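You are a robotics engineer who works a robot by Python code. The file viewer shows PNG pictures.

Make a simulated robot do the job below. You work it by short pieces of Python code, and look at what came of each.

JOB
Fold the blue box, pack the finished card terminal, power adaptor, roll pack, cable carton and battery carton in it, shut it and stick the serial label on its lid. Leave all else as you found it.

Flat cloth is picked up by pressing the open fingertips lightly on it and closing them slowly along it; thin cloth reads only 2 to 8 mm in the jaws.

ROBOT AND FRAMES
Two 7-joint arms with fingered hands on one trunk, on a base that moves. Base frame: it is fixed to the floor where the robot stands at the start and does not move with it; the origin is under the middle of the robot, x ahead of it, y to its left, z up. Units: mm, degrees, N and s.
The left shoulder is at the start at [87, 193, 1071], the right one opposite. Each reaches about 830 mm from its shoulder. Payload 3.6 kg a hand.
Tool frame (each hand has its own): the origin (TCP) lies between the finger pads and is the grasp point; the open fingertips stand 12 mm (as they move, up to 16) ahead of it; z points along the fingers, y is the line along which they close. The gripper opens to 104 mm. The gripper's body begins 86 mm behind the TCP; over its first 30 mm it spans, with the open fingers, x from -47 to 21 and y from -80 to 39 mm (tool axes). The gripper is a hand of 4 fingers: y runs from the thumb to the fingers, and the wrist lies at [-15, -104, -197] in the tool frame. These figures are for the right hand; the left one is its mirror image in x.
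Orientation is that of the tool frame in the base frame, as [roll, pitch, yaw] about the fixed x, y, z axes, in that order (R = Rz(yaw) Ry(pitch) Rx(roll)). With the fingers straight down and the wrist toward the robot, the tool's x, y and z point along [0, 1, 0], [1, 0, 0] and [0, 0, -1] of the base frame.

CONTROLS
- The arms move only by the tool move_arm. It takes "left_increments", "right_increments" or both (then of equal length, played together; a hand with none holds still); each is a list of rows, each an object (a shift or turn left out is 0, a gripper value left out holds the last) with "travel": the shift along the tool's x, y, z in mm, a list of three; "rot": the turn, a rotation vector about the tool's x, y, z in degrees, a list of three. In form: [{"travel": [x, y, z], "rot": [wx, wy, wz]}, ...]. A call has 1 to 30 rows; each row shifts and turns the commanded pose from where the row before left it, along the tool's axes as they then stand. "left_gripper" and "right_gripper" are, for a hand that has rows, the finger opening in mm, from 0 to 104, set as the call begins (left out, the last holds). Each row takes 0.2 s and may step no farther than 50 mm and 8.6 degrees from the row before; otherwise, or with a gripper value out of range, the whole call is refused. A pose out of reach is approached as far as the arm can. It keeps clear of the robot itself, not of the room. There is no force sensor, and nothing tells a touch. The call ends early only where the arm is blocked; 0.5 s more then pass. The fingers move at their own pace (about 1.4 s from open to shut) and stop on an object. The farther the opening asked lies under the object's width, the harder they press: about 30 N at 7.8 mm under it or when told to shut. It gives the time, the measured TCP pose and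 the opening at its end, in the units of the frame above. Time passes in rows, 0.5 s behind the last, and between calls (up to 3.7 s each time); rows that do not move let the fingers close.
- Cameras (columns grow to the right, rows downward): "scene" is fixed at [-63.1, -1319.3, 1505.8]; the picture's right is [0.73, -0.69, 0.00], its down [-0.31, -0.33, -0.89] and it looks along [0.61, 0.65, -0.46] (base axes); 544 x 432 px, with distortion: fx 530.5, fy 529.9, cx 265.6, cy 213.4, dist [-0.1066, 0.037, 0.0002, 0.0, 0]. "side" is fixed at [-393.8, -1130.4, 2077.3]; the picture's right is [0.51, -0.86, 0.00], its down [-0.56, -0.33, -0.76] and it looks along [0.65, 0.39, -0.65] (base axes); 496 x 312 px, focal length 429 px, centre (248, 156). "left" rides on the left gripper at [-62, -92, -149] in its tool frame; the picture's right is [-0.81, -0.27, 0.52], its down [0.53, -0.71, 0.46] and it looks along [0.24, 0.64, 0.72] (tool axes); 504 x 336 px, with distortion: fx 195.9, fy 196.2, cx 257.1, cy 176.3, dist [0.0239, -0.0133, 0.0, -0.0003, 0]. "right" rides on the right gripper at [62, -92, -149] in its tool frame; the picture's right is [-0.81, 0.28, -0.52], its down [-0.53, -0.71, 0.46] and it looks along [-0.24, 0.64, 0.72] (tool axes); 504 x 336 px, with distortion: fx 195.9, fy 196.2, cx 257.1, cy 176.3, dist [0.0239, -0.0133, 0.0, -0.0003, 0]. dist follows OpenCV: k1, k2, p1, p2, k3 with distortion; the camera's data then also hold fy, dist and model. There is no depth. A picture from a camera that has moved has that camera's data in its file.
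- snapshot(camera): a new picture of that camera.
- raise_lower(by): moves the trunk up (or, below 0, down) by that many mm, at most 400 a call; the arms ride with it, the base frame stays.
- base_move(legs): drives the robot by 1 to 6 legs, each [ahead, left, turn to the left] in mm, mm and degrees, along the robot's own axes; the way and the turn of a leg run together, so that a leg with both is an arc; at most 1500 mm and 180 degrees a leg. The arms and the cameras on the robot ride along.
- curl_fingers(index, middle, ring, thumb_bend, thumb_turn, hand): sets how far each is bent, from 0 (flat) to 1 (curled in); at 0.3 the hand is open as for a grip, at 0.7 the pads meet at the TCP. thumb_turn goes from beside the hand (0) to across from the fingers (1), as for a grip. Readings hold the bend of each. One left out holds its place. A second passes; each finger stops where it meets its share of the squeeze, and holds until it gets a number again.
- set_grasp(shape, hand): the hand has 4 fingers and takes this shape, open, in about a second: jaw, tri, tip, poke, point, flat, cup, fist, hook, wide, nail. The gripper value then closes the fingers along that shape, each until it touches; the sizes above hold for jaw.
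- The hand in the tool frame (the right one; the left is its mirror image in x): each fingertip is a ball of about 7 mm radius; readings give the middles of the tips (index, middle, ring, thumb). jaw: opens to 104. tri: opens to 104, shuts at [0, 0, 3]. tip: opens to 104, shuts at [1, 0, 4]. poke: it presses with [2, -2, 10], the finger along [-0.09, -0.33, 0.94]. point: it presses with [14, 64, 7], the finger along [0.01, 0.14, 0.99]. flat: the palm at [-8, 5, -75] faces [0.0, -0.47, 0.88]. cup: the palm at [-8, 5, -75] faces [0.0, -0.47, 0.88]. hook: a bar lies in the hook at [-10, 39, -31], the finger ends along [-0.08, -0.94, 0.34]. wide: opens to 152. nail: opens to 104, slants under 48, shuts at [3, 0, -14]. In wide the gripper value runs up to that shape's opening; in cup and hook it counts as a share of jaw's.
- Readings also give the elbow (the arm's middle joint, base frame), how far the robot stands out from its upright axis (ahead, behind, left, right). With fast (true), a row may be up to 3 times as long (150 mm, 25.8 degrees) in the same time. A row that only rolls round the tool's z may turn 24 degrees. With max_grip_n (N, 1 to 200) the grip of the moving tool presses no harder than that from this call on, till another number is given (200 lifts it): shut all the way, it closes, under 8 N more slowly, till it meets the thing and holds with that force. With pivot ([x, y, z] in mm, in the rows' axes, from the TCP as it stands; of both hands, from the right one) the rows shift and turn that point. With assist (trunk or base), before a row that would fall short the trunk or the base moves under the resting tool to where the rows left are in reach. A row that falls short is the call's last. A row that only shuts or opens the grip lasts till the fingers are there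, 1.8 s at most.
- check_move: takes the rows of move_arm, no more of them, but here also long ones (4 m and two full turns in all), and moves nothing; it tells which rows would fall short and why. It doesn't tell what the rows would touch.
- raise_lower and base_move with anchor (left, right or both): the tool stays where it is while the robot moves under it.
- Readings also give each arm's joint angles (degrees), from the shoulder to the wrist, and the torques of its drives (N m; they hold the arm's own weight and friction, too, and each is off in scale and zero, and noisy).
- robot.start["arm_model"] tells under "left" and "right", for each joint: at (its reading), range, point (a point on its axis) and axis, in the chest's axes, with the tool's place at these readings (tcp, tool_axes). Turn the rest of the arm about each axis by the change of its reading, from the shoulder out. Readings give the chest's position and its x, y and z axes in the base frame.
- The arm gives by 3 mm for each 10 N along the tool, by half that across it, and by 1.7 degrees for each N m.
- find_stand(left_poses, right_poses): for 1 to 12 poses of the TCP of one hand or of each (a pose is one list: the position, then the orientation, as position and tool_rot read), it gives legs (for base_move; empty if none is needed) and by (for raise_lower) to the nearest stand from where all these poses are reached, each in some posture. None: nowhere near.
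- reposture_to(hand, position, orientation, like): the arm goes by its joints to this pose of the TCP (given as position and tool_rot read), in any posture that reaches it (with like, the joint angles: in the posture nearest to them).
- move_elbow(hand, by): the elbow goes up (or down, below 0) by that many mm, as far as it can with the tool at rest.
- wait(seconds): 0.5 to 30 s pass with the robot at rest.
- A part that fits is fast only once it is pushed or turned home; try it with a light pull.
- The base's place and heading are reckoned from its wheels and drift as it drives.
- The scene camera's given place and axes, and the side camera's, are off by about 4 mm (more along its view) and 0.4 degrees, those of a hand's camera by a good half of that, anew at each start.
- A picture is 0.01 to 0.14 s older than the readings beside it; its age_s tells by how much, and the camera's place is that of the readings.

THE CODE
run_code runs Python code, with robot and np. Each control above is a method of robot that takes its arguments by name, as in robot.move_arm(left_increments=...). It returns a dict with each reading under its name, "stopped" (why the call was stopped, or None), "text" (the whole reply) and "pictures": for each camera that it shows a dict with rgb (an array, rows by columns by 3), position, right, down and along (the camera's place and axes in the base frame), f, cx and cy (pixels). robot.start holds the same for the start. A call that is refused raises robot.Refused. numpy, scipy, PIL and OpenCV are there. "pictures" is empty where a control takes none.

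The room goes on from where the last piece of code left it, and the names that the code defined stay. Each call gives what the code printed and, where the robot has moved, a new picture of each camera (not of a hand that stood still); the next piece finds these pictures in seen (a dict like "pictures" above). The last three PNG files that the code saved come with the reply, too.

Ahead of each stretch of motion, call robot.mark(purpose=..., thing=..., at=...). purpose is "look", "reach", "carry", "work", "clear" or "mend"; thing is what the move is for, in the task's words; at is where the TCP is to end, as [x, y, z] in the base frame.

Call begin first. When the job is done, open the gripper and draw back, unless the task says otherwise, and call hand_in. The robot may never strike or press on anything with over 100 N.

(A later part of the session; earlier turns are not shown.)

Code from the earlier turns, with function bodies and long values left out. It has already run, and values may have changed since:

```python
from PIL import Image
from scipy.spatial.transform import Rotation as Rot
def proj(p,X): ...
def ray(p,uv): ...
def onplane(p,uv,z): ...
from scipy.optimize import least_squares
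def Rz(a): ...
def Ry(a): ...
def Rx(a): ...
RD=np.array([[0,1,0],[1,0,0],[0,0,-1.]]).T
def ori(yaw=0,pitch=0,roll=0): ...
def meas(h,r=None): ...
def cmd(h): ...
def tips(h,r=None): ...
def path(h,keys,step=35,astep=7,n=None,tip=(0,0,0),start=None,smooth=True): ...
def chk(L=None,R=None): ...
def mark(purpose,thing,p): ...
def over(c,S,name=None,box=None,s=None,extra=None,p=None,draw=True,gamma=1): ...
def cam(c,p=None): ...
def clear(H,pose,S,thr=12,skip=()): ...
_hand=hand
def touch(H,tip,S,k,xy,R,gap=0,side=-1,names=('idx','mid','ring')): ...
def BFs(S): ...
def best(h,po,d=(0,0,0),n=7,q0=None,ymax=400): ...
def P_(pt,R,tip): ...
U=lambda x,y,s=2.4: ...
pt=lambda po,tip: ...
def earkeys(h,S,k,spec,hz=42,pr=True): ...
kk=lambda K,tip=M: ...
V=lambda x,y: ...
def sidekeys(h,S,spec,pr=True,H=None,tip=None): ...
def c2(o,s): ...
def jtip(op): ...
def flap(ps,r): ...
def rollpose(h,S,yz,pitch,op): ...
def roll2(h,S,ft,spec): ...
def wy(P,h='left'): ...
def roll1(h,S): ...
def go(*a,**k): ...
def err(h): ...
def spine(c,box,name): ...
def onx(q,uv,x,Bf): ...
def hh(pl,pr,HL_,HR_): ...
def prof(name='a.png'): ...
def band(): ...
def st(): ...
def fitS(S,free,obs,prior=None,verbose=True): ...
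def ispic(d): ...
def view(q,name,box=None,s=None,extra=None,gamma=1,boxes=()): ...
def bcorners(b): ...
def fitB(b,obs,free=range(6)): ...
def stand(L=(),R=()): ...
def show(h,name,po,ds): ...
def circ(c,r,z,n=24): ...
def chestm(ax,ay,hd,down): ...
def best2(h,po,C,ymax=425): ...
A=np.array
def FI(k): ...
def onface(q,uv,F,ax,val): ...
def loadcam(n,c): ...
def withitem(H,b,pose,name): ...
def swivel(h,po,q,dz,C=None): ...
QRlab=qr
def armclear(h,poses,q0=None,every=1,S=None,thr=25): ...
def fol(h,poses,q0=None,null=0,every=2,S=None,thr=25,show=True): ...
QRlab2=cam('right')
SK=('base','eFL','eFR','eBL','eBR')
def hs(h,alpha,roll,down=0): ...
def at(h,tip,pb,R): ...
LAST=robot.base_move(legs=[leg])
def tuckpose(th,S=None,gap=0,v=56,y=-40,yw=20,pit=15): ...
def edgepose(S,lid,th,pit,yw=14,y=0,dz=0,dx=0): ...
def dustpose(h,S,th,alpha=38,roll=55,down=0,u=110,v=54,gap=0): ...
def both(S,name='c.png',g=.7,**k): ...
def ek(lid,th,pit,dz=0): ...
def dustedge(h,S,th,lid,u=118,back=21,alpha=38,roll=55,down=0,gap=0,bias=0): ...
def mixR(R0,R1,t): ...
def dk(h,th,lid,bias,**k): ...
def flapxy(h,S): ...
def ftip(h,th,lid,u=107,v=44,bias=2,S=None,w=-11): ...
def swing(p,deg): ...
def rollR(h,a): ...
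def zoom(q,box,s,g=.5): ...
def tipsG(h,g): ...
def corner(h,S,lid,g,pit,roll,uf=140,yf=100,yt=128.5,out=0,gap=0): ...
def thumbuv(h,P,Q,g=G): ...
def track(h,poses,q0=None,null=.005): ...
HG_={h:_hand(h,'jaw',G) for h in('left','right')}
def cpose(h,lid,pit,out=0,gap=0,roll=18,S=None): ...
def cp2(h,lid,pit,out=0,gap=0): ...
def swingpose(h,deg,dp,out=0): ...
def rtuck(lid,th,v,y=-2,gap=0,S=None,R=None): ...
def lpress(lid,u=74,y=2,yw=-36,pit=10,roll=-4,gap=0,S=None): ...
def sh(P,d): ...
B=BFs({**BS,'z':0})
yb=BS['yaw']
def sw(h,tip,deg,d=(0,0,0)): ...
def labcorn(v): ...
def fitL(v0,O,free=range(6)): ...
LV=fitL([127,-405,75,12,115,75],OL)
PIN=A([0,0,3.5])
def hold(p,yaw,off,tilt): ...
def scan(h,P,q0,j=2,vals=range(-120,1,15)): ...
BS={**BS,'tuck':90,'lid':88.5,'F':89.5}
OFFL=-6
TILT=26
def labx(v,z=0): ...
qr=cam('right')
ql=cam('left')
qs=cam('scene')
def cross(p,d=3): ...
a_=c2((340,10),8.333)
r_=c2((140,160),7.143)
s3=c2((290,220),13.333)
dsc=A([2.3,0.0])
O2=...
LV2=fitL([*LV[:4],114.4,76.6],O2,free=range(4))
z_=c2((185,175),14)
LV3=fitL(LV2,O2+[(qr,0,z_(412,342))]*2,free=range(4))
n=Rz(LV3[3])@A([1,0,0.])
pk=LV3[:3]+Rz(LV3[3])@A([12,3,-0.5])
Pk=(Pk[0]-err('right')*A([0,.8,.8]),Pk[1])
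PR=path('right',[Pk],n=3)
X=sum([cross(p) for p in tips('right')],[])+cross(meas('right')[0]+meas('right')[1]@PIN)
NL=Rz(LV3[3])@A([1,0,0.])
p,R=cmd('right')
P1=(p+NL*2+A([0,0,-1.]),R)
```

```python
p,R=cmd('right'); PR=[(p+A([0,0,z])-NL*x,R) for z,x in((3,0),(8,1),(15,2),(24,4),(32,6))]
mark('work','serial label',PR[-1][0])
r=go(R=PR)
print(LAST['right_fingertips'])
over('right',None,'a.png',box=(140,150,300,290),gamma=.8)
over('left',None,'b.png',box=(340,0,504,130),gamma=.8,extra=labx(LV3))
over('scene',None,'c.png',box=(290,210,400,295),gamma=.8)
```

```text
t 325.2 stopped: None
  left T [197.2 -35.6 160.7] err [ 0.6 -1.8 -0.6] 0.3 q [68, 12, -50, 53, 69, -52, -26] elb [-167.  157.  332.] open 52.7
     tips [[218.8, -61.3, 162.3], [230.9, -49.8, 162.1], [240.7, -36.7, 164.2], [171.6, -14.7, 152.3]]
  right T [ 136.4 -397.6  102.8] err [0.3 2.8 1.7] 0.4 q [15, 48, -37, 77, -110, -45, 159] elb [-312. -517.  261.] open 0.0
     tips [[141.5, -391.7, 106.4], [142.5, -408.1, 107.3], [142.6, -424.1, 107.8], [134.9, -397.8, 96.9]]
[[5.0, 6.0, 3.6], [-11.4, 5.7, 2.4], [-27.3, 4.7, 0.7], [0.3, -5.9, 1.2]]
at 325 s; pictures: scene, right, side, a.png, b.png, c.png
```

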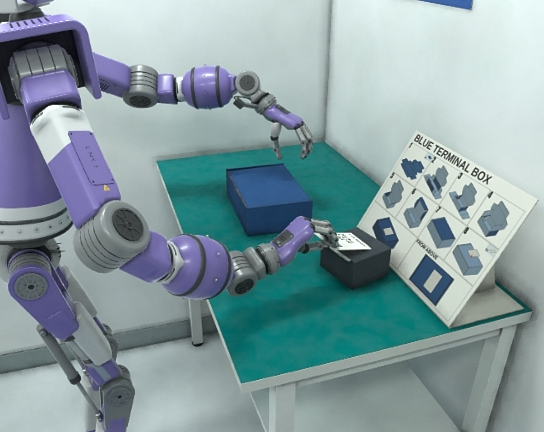

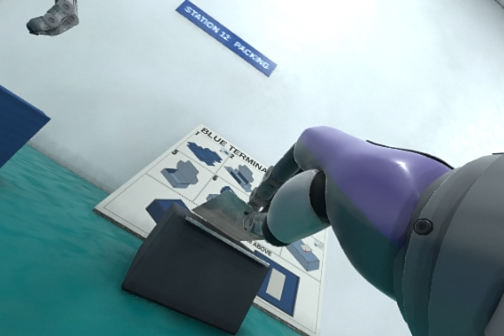

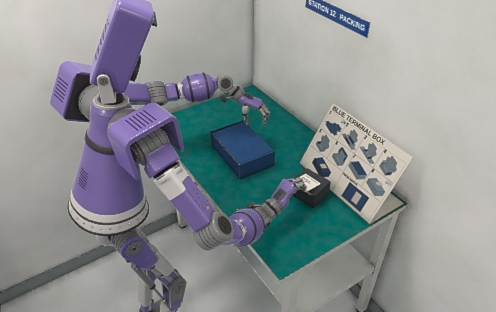

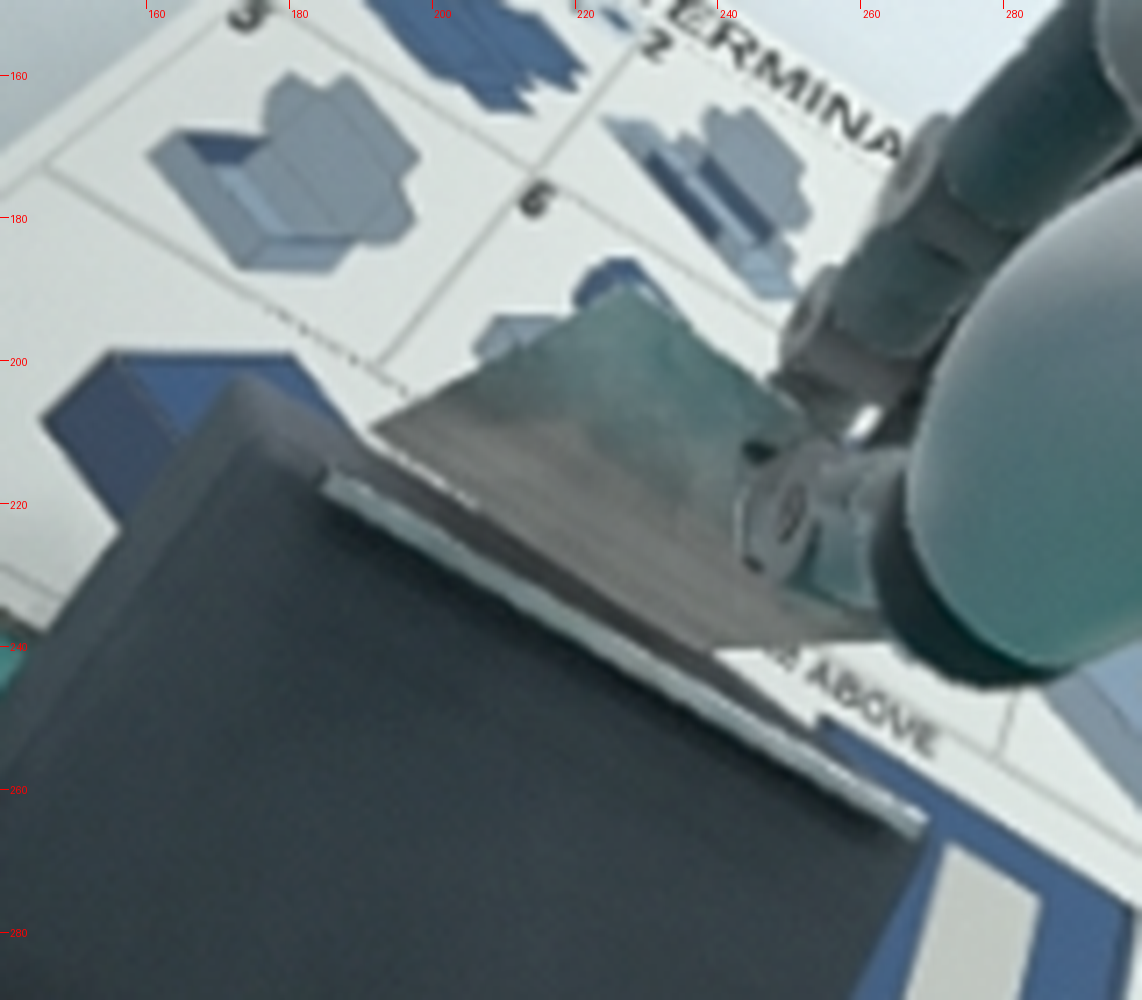

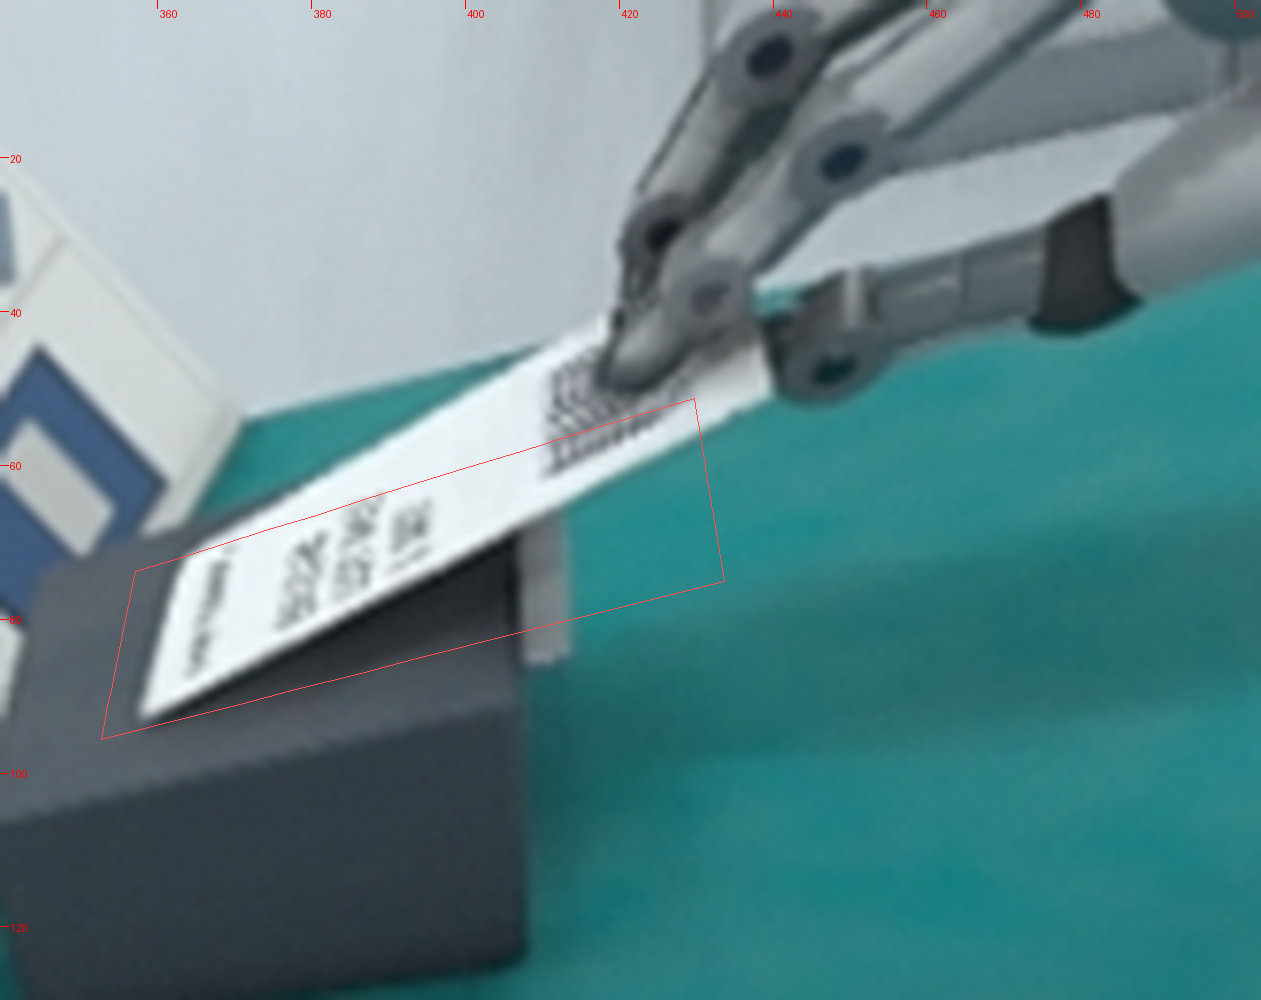

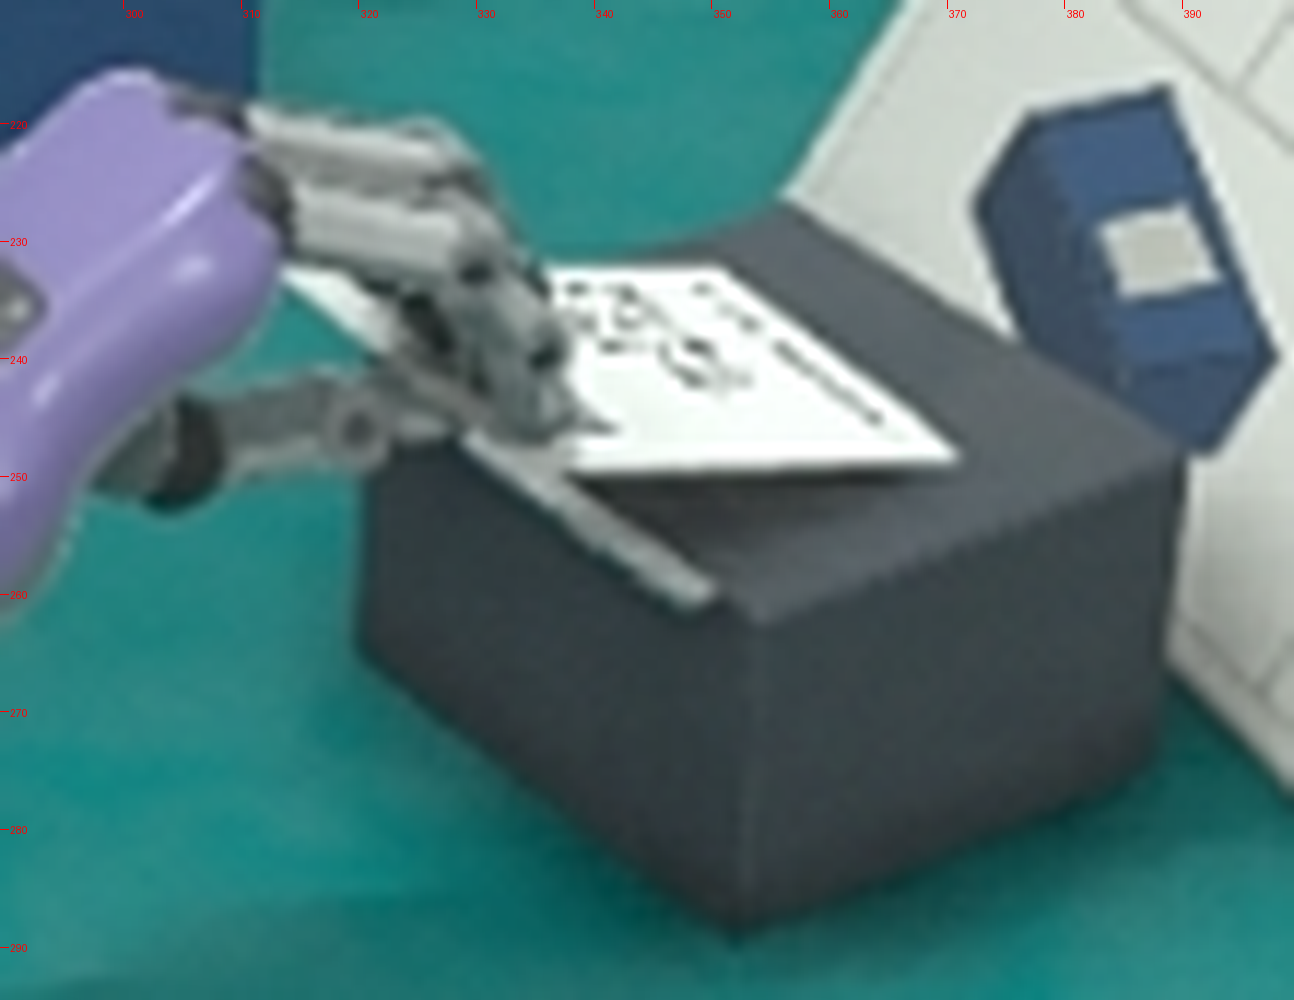

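```python
for nm,q in(('a.png',QRlab),('b.png',QRlab2)):
    Image.fromarray(q['rgb']).resize((1260,840),Image.LANCZOS).save(nm)
qs=cam('scene'); zoom(qs,(395,170,520,320),7,g=1).save('c.png')
```

```text
at 325 s; pictures: a.png, b.png, c.png
```

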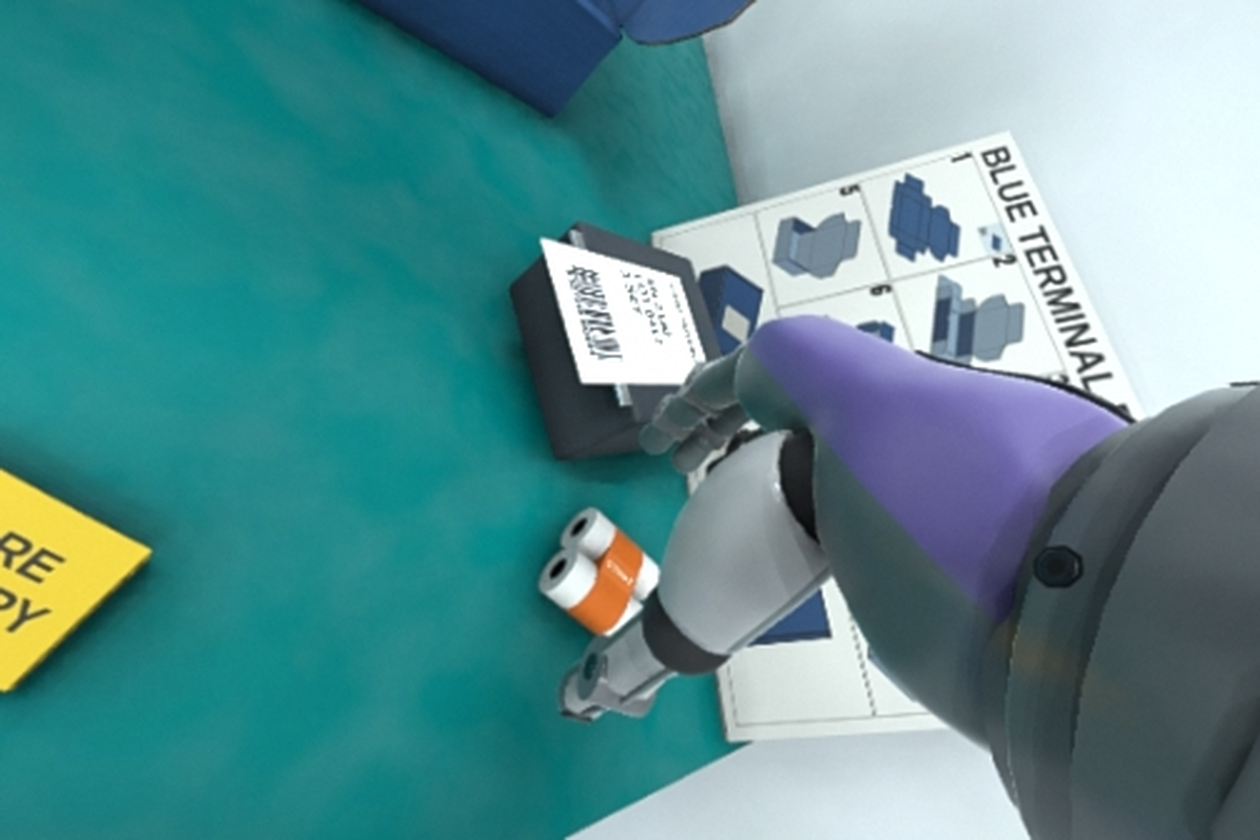

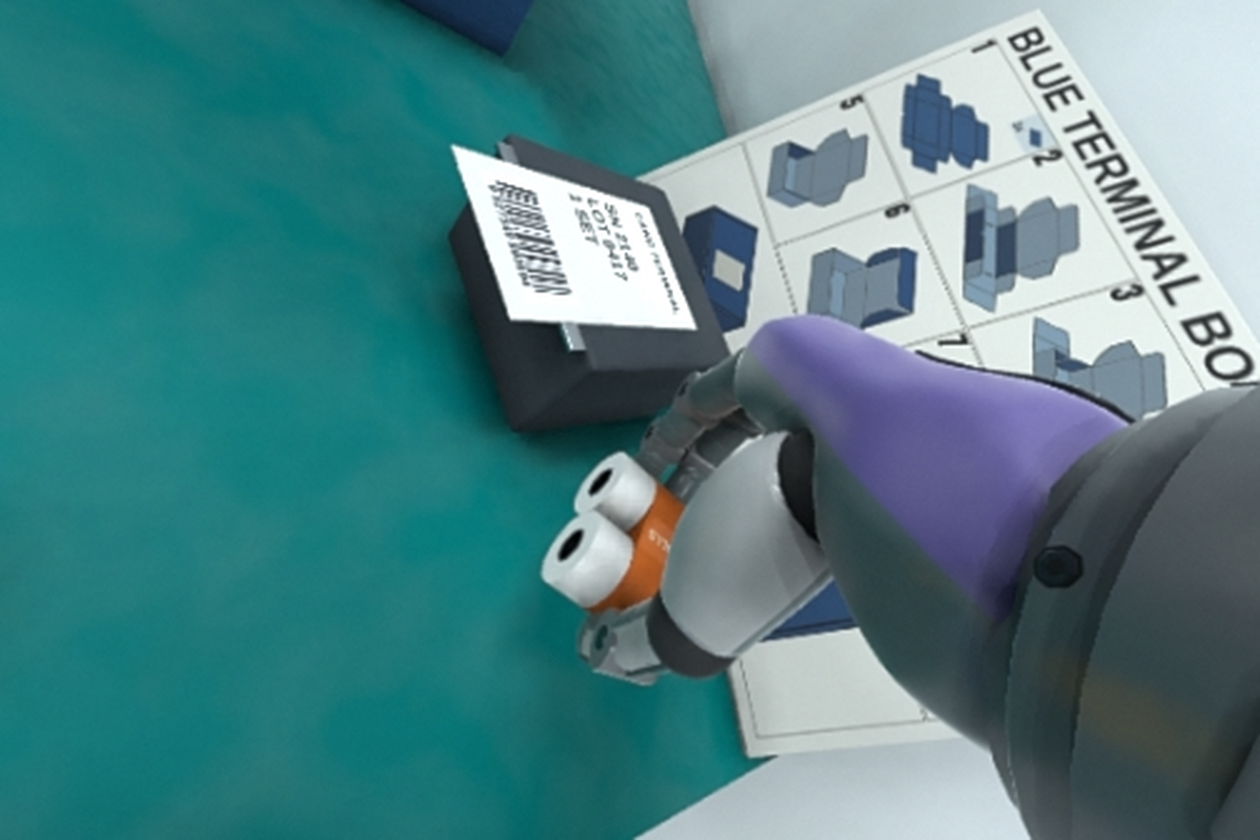

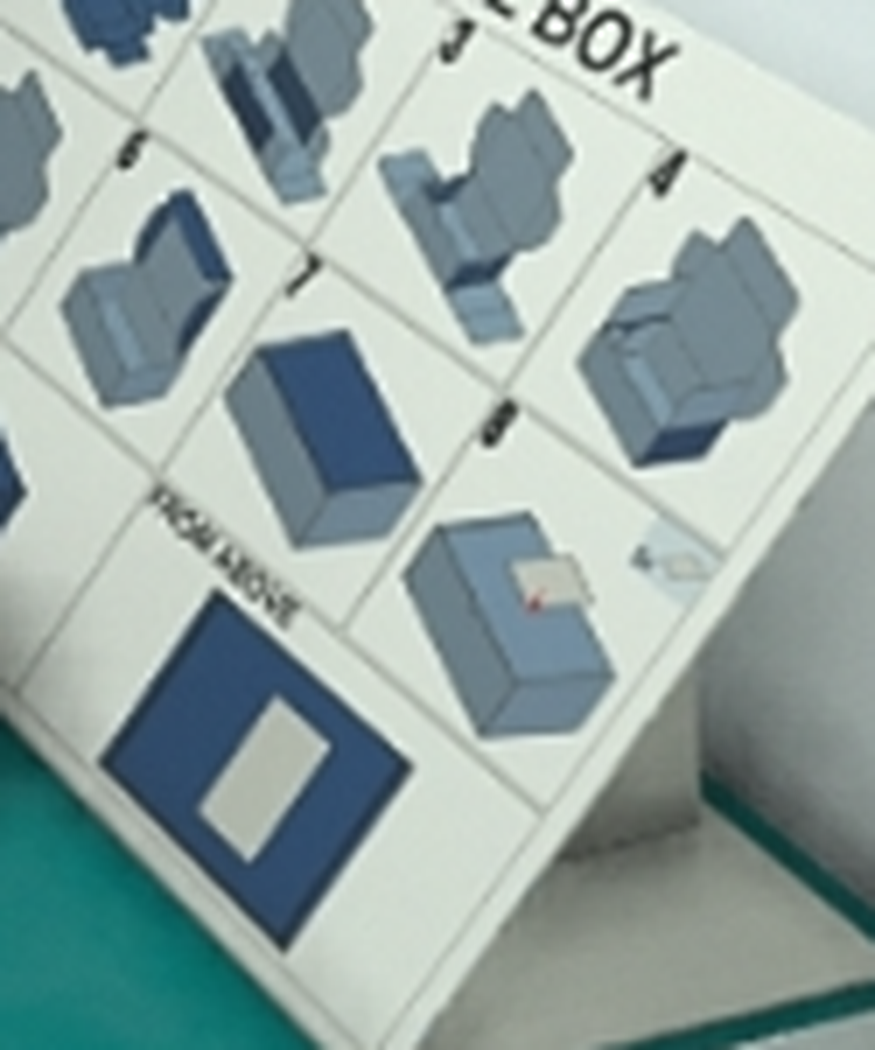

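```python
import cv2
Hh=cv2.getPerspectiveTransform(np.float32([(218,590),(412,767),(283,953),(100,763)]),np.float32([(89,135.5),(89,-135.5),(-89,-135.5),(-89,135.5)]))
C=cv2.perspectiveTransform(np.float32([[(279,694),(331,746),(250,864),(198,810)]]),Hh)[0]; print(np.round(C,1),C.mean(0))
YL=-18.
H0=_hand('right','jaw',0)
Pl=hold(B.w([-46,YL+3,150]),yb,OFFL,21); Pl=(Pl[0]-A([0,2,2.]),Pl[1])
p,R=cmd('right')
PR=path('right',[(p+A([-14,8,42]),R),(A([105,-300,168]),mixR(R,Pl[1],.35)),(Pl[0]+A([-4,-90,12]),mixR(R,Pl[1],.85)),Pl],step=34)
def labtool(tilt): # label corners in the tool frame for a given droop from the pinch plane
    Rl=(Rz(OFFL)@ori(0,90)).T@Ry(tilt); return PIN+A([[-11,35,0],[-11,-41,0],[104,-41,0],[104,35,0]])@Rl.T
for b in PR:
    Cw=b[0]+labtool(4)@b[1].T; print(np.round(b[0]),'far z',np.round(Cw[2:,2]),clear(H0,b,BS,thr=20,skip=SK),hh(cmd('left'),b,HG_['left'],H0))
fol('right',PR,null=.005,every=3); chk(R=PR); print(np.round([B.l(p) for p in tips('left')]))
```

```text
[[ 59.5  16.5]
 [ 57.4 -58.1]
 [-57.7 -58.5]
 [-56.9  17.7]] [  0.6 -20.6]
[ 126. -396.  133.] far z [79. 79.] [] idx-idx 323
[ 119. -386.  149.] far z [96. 96.] [] idx-idx 314
[ 114. -360.  159.] far z [107. 107.] [] idx-idx 292
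[ 109. -327.  166.] far z [115. 115.] [] idx-idx 262
[ 104. -295.  168.] far z [118. 117.] [] idx-idx 235
[  98. -267.  168.] far z [118. 118.] [] idx-idx 213
[  92. -238.  167.] far z [118. 118.] [] idx-idx 192
[  85. -209.  166.] far z [118. 117.] [] idx-idx 174
[  80. -179.  164.] far z [117. 117.] [] cam-idx 155
[  76. -150.  163.] far z [116. 116.] [] cam-idx 131
[  75. -121.  161.] far z [115. 115.] [] cam-idx 108
[ 75. -92. 158.] far z [112. 112.] [] cam-idx 89
[ 76. -63. 154.] far z [108. 108.] [] cam-idx 77
[ 79. -34. 149.] far z [104. 104.] [] thumb-idx 69
    0 [ 126. -396.  133.] [10, 52, -33, 87, -104, -43, 152] [-323. -532.  274.] [] 
    3 [ 109. -327.  166.] [6, 43, -28, 102, -90, -42, 124] [-344. -502.  241.] [] 
    6 [  92. -238.  167.] [8, 28, -33, 103, -91, -48, 106] [-348. -431.  196.] [] 
    9 [  76. -150.  163.] [11, 13, -40, 96, -98, -56, 99] [-343. -349.  173.] [] 
    12 [ 76. -63. 154.] [18, -2, -45, 80, -105, -64, 100] [-320. -265.  175.] [] 
    13 [ 79. -34. 149.] [21, -7, -47, 71, -107, -68, 102] [-309. -236.  183.] [] 
  max |elbow y| 535 end [21, -7, -47, 71, -107, -68, 102] [-309. -236.  183.]
check: every row is in reach
[[ 93. -31. 162.]
 [104. -19. 162.]
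 [113.  -5. 164.]
 [ 42.  11. 152.]]
at 325 s; pictures: scene, side
```

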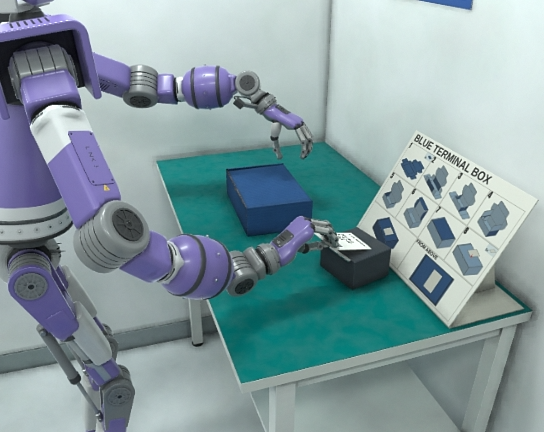

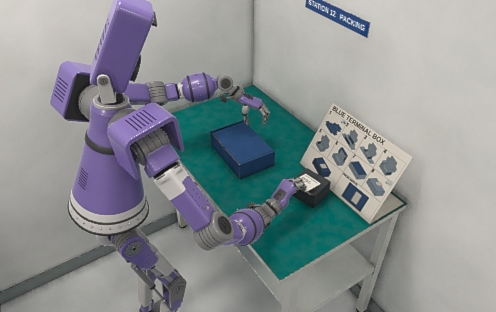

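```python
YL=-20.
mark('carry','serial label',PR[-1][0])
r=go(R=PR[:7]); REST=PR[7:]
def labx2(C): return [(C[i-1],C[i]) for i in range(4)]
p,R=meas('right'); Cw=p+labtool(0)@R.T
print(LAST['right_fingertips'])
over('right',None,'a.png',box=(140,150,300,290),gamma=.8,extra=labx2(Cw))
over('left',None,'b.png',box=(300,0,504,180),gamma=.8,extra=labx2(Cw))
over('scene',None,'c.png',box=(230,160,400,295),gamma=.8,extra=labx2(Cw))
```

```text
t 327.1 stopped: None
  left T [197.3 -35.6 160.8] err [ 0.7 -1.7 -0.5] 0.3 q [69, 12, -50, 53, 69, -52, -26] elb [-162.  156.  336.] open 52.7
     tips [[218.9, -61.3, 162.4], [231.0, -49.7, 162.2], [240.7, -36.7, 164.3], [171.7, -14.7, 152.4]]
  right T [  93.7 -237.5  168.5] err [2.1 0.1 1.5] 0.2 q [8, 28, -32, 104, -90, -47, 106] elb [-349. -431.  198.] open 0.0
     tips [[99.5, -232.6, 172.3], [97.7, -248.9, 173.2], [95.1, -264.7, 173.6], [93.1, -238.2, 163.5]]
[[5.0, 6.0, 3.6], [-11.4, 5.7, 2.4], [-27.3, 4.7, 0.7], [-0.5, -4.8, 1.5]]
at 327 s; pictures: scene, right, side, a.png, b.png, c.png
```

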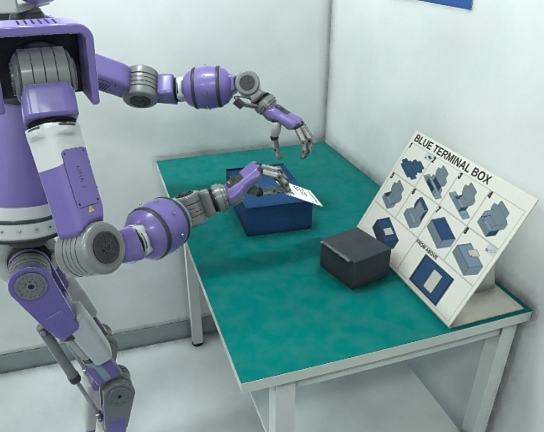

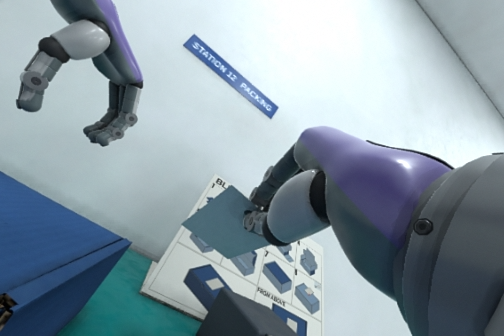

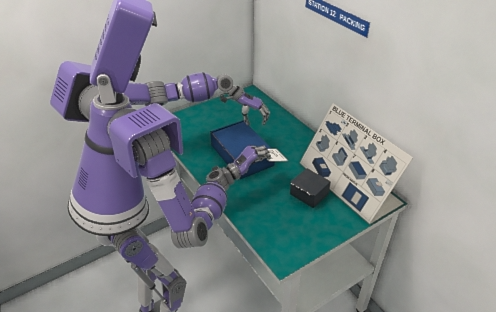

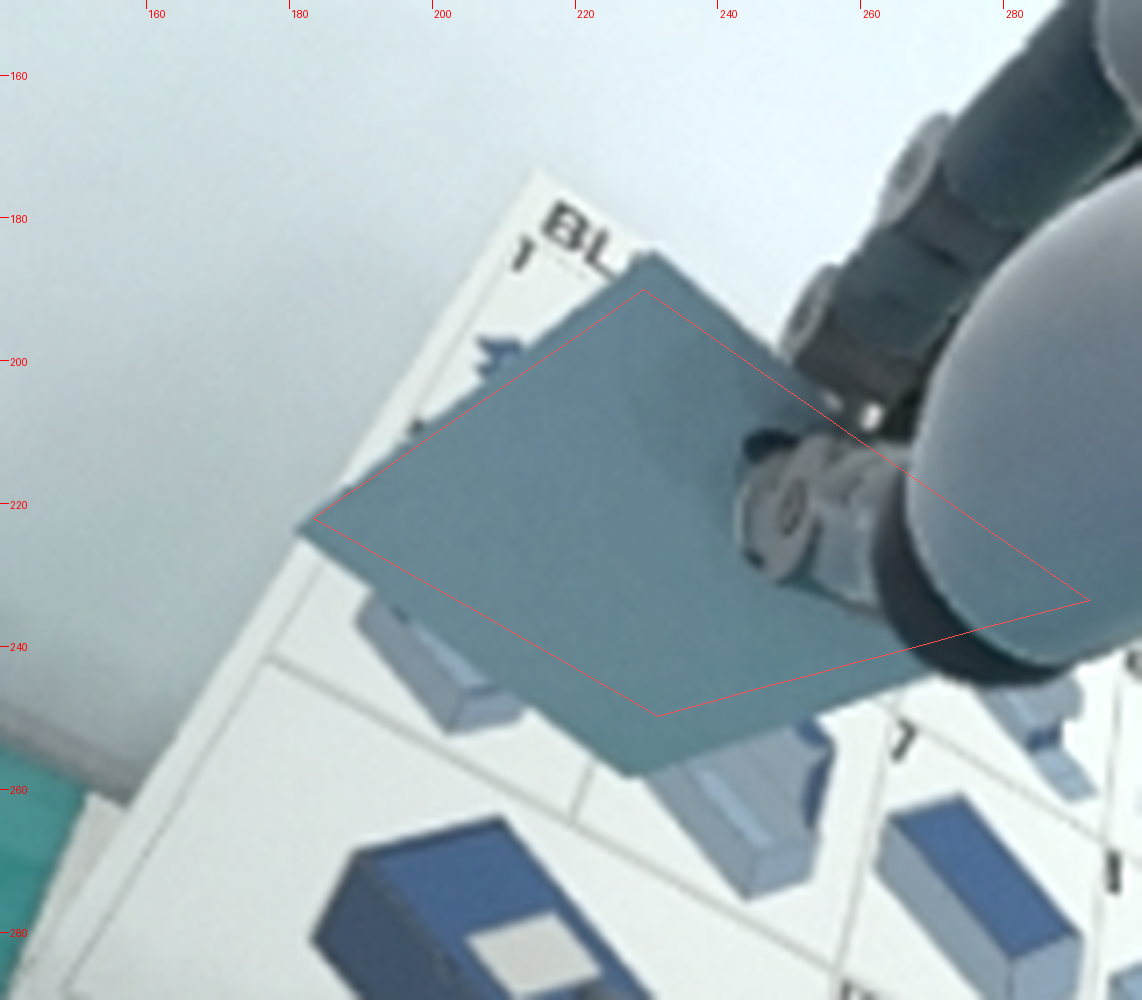

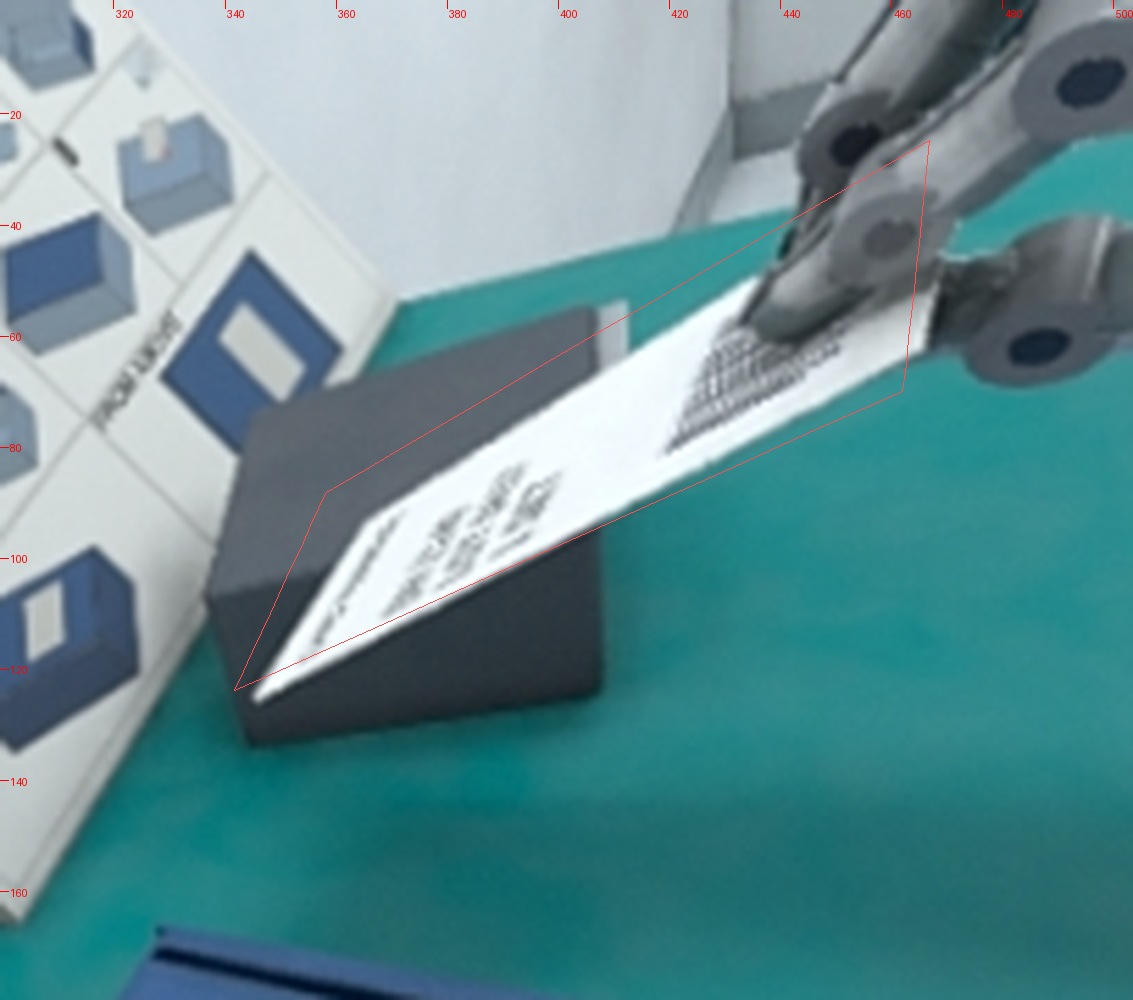

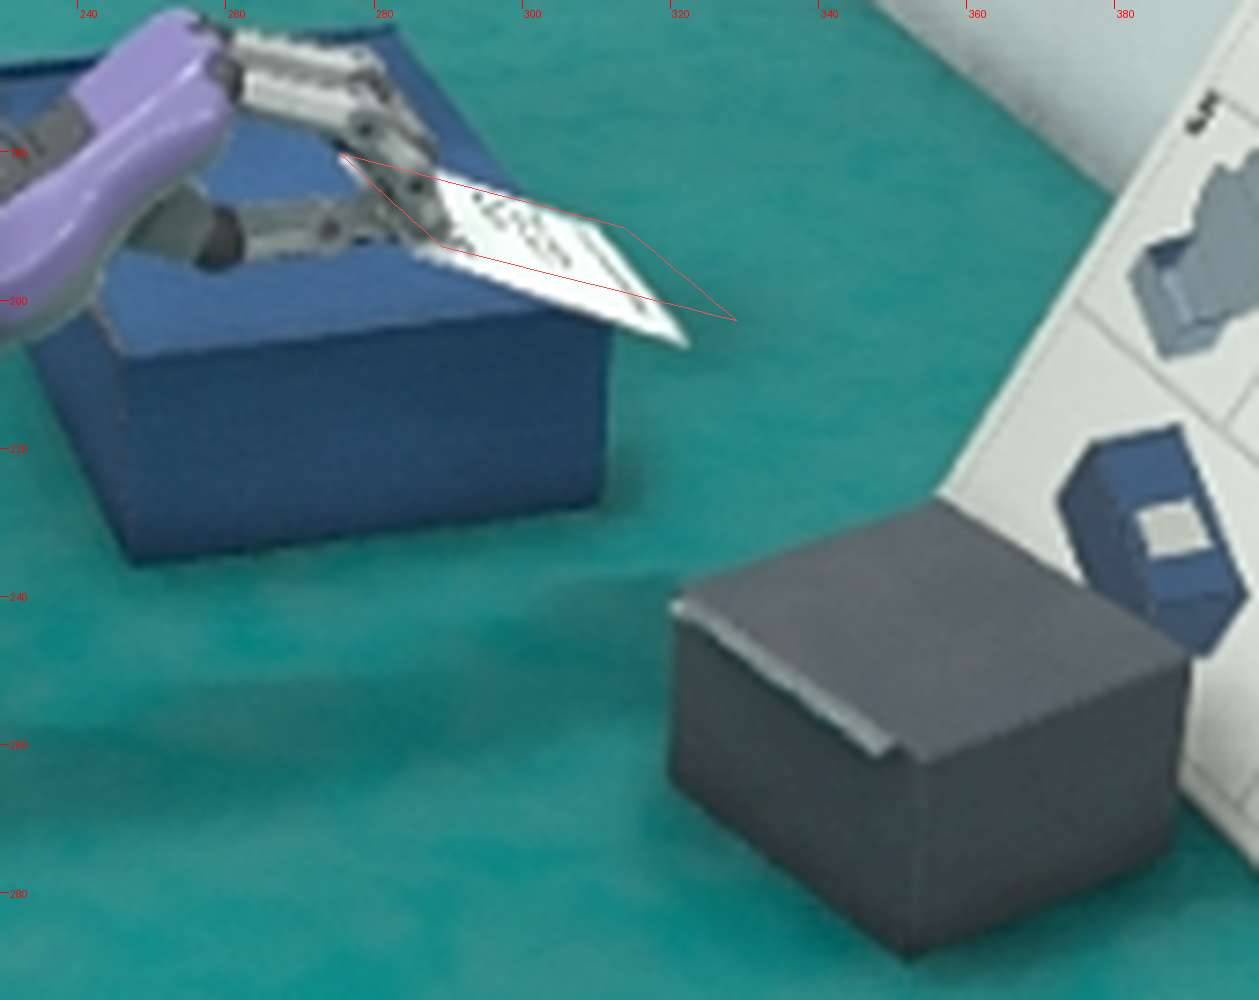

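```python
qr=cam('right'); ql=cam('left'); qs=cam('scene')
r_=c2((140,150),7.143); a_=c2((300,0),5.556); s3=c2((230,160),7.407)
LC=A([[0,38,0],[0,-38,0],[114.5,-38,0],[114.5,38,0.]])
def fitL6(O,p0,R0):
    def rs(v):
        R=R0@Rot.from_rotvec(v[3:]).as_matrix(); C=p0+v[:3]+LC@R.T
        return np.concatenate([(proj(q,C[i])[0]-A(uv))*w for q,i,uv,w in O])
    s=least_squares(rs,np.zeros(6)); print(np.round(s.fun,1).tolist()); return p0+s.x[:3],R0@Rot.from_rotvec(s.x[3:]).as_matrix()
O=[(qr,0,r_(652,249),1),(qr,3,r_(296,530),1),(qr,2,r_(630,779),1),(ql,0,a_(927,352),.7),(ql,3,a_(255,702),.7),(ql,2,a_(365,522),.7),(qs,2,A(s3(690,347))+[2,0],1),(qs,3,A(s3(597,224))+[2,0],1)]
pt_,Rt=meas('right'); pL,RL=fitL6(O,pt_+Rt@A([-3,0,-8.]),Rt@(Rz(OFFL)@ori(0,90)).T@Ry(5))
LT=(Rt.T@(pL-pt_),Rt.T@RL)
print(np.round(LT[0],1),np.round(Rot.from_matrix(RL).as_euler('ZYX',degrees=True),1),np.round([(p-pL)@RL for p in tips('right')],1))
def labw(P): return P[0]+(LT[0]+LC@LT[1].T)@P[1].T
def placepose(tilt,h,xf=57.5,yc=YL,Bq=None,roll=0):
    "far edge centre at box (xf,yc), h over the lid; label tipped by tilt"
    Bq=Bq or B; RLw=Rz(yb)@Ry(tilt)@Rx(roll); far=Bq.w([xf,yc,ZL+h]); pLw=far-RLw@A([114.5,0,0]); R=RLw@LT[1].T; return (pLw-R@LT[0],R)
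ZL=81.5
for tilt in(26,22,18):
    P=placepose(tilt,0); q,m,e_,ym,q6=track('right',path('right',[placepose(tilt,25),P]))
    print(tilt,np.round(P[0]),np.round(Rot.from_matrix(P[1]@RD.T).as_euler('ZXY',degrees=True)),np.round(q).astype(int).tolist(),round(m),'wrist',np.round(P[0]+P[1]@A([-15,-104,-197])),clear(H0,P,BS,thr=30,skip=SK))
```

```text
[1.0, -0.3, 0.3, -0.7, 0.2, -0.6, -0.4, 1.3, 0.2, 0.0, 0.4, 0.6, 0.0, 0.5, -0.5, 1.2]
[ -2.6  -0.8 -10.9] [ 3.7 27.2  7.2] [[ 14.8   6.8   7. ]
 [ 11.8  -9.3   8.5]
 [  8.4 -24.9   9.2]
 [ 12.8   0.3  -3.2]]
26 [ 93. -37. 128.] [ -8.  -9. -68.] [23, -4, -48, 68, -105, -64, 100] 19 wrist [-129.  -24.  106.] ['thumb-F 26@-205,-17', 'thumb-lid 28@336,-18', 'thumb-tuck 29@294,-17']
22 [ 90. -36. 122.] [ -9.  -8. -72.] [24, -5, -49, 61, -110, -69, 107] 18 wrist [-130.  -24.   84.] ['thumb-F 16@-195,-17', 'thumb-lid 18@339,-18', 'thumb-tuck 19@304,-18']
18 [ 87. -36. 115.] [ -9.  -8. -77.] [26, -6, -51, 54, -114, -74, 113] 17 wrist [-130.  -24.   62.] ['thumb-F 6@-185,-18', 'thumb-lid 9@340,-18', 'thumb-tuck 9@314,-18', 'wrist-table 20']
at 327 s; pictures: none, as the robot has not moved
```

```python
Ph=placepose(23,16); Ph=(Ph[0]-A([1,1,1.5]),Ph[1]); p,R=cmd('right')
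PR=path('right',[(Ph[0]+A([-2,-100,22]),mixR(R,Ph[1],.7)),Ph],step=34)
for b in PR: print(np.round(b[0]),np.round(labw(b)[2:,2]),hh(cmd('left'),b,HG_['left'],H0))
chk(R=PR)
mark('carry','serial label',PR[-1][0])
r=go(R=PR)
tg=[B.w([x,YL+y,ZL]) for x,y in((-57,38),(-57,-38),(57.5,-38),(57.5,38))]
Cw=labw(meas('right'))
over('right',None,'a.png',box=(60,120,340,336),gamma=.8,extra=labx2(Cw)+labx2(tg))
over('left',BS,'b.png',gamma=.7,extra=labx2(Cw)+labx2(tg),draw=False)
over('scene',BS,'c.png',box=(205,135,325,245),gamma=.8,extra=labx2(Cw)+labx2(tg),draw=False)
```

```text
[  90. -209.  166.] [115. 122.] idx-idx 171
[  88. -180.  164.] [116. 120.] idx-idx 151
[  87. -151.  161.] [115. 118.] cam-idx 128
[  87. -122.  158.] [113. 115.] cam-idx 107
[ 88. -94. 152.] [109. 110.] cam-idx 91
[ 88. -66. 146.] [103. 104.] thumb-idx 73
[ 89. -37. 138.] [96. 96.] thumb-idx 62
check: every row is in reach
t 328.9 stopped: None
  left T [197.4 -35.5 160.4] err [ 0.8 -1.7 -0.9] 0.3 q [68, 12, -50, 53, 69, -52, -26] elb [-162.  156.  336.] open 52.7
     tips [[219.0, -61.2, 162.0], [231.1, -49.7, 161.8], [240.8, -36.7, 163.9], [171.8, -14.6, 152.0]]
  right T [ 88.4 -36.  139.5] err [-0.8  1.4  1.8] 0.2 q [24, -3, -49, 69, -107, -66, 101] elb [-293. -249.  185.] open 0.3
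     tips [[95.7, -30.8, 142.9], [91.5, -47.1, 145.6], [86.7, -62.4, 147.7], [88.2, -37.2, 134.6]]
at 329 s; pictures: scene, right, side, a.png, b.png, c.png
```

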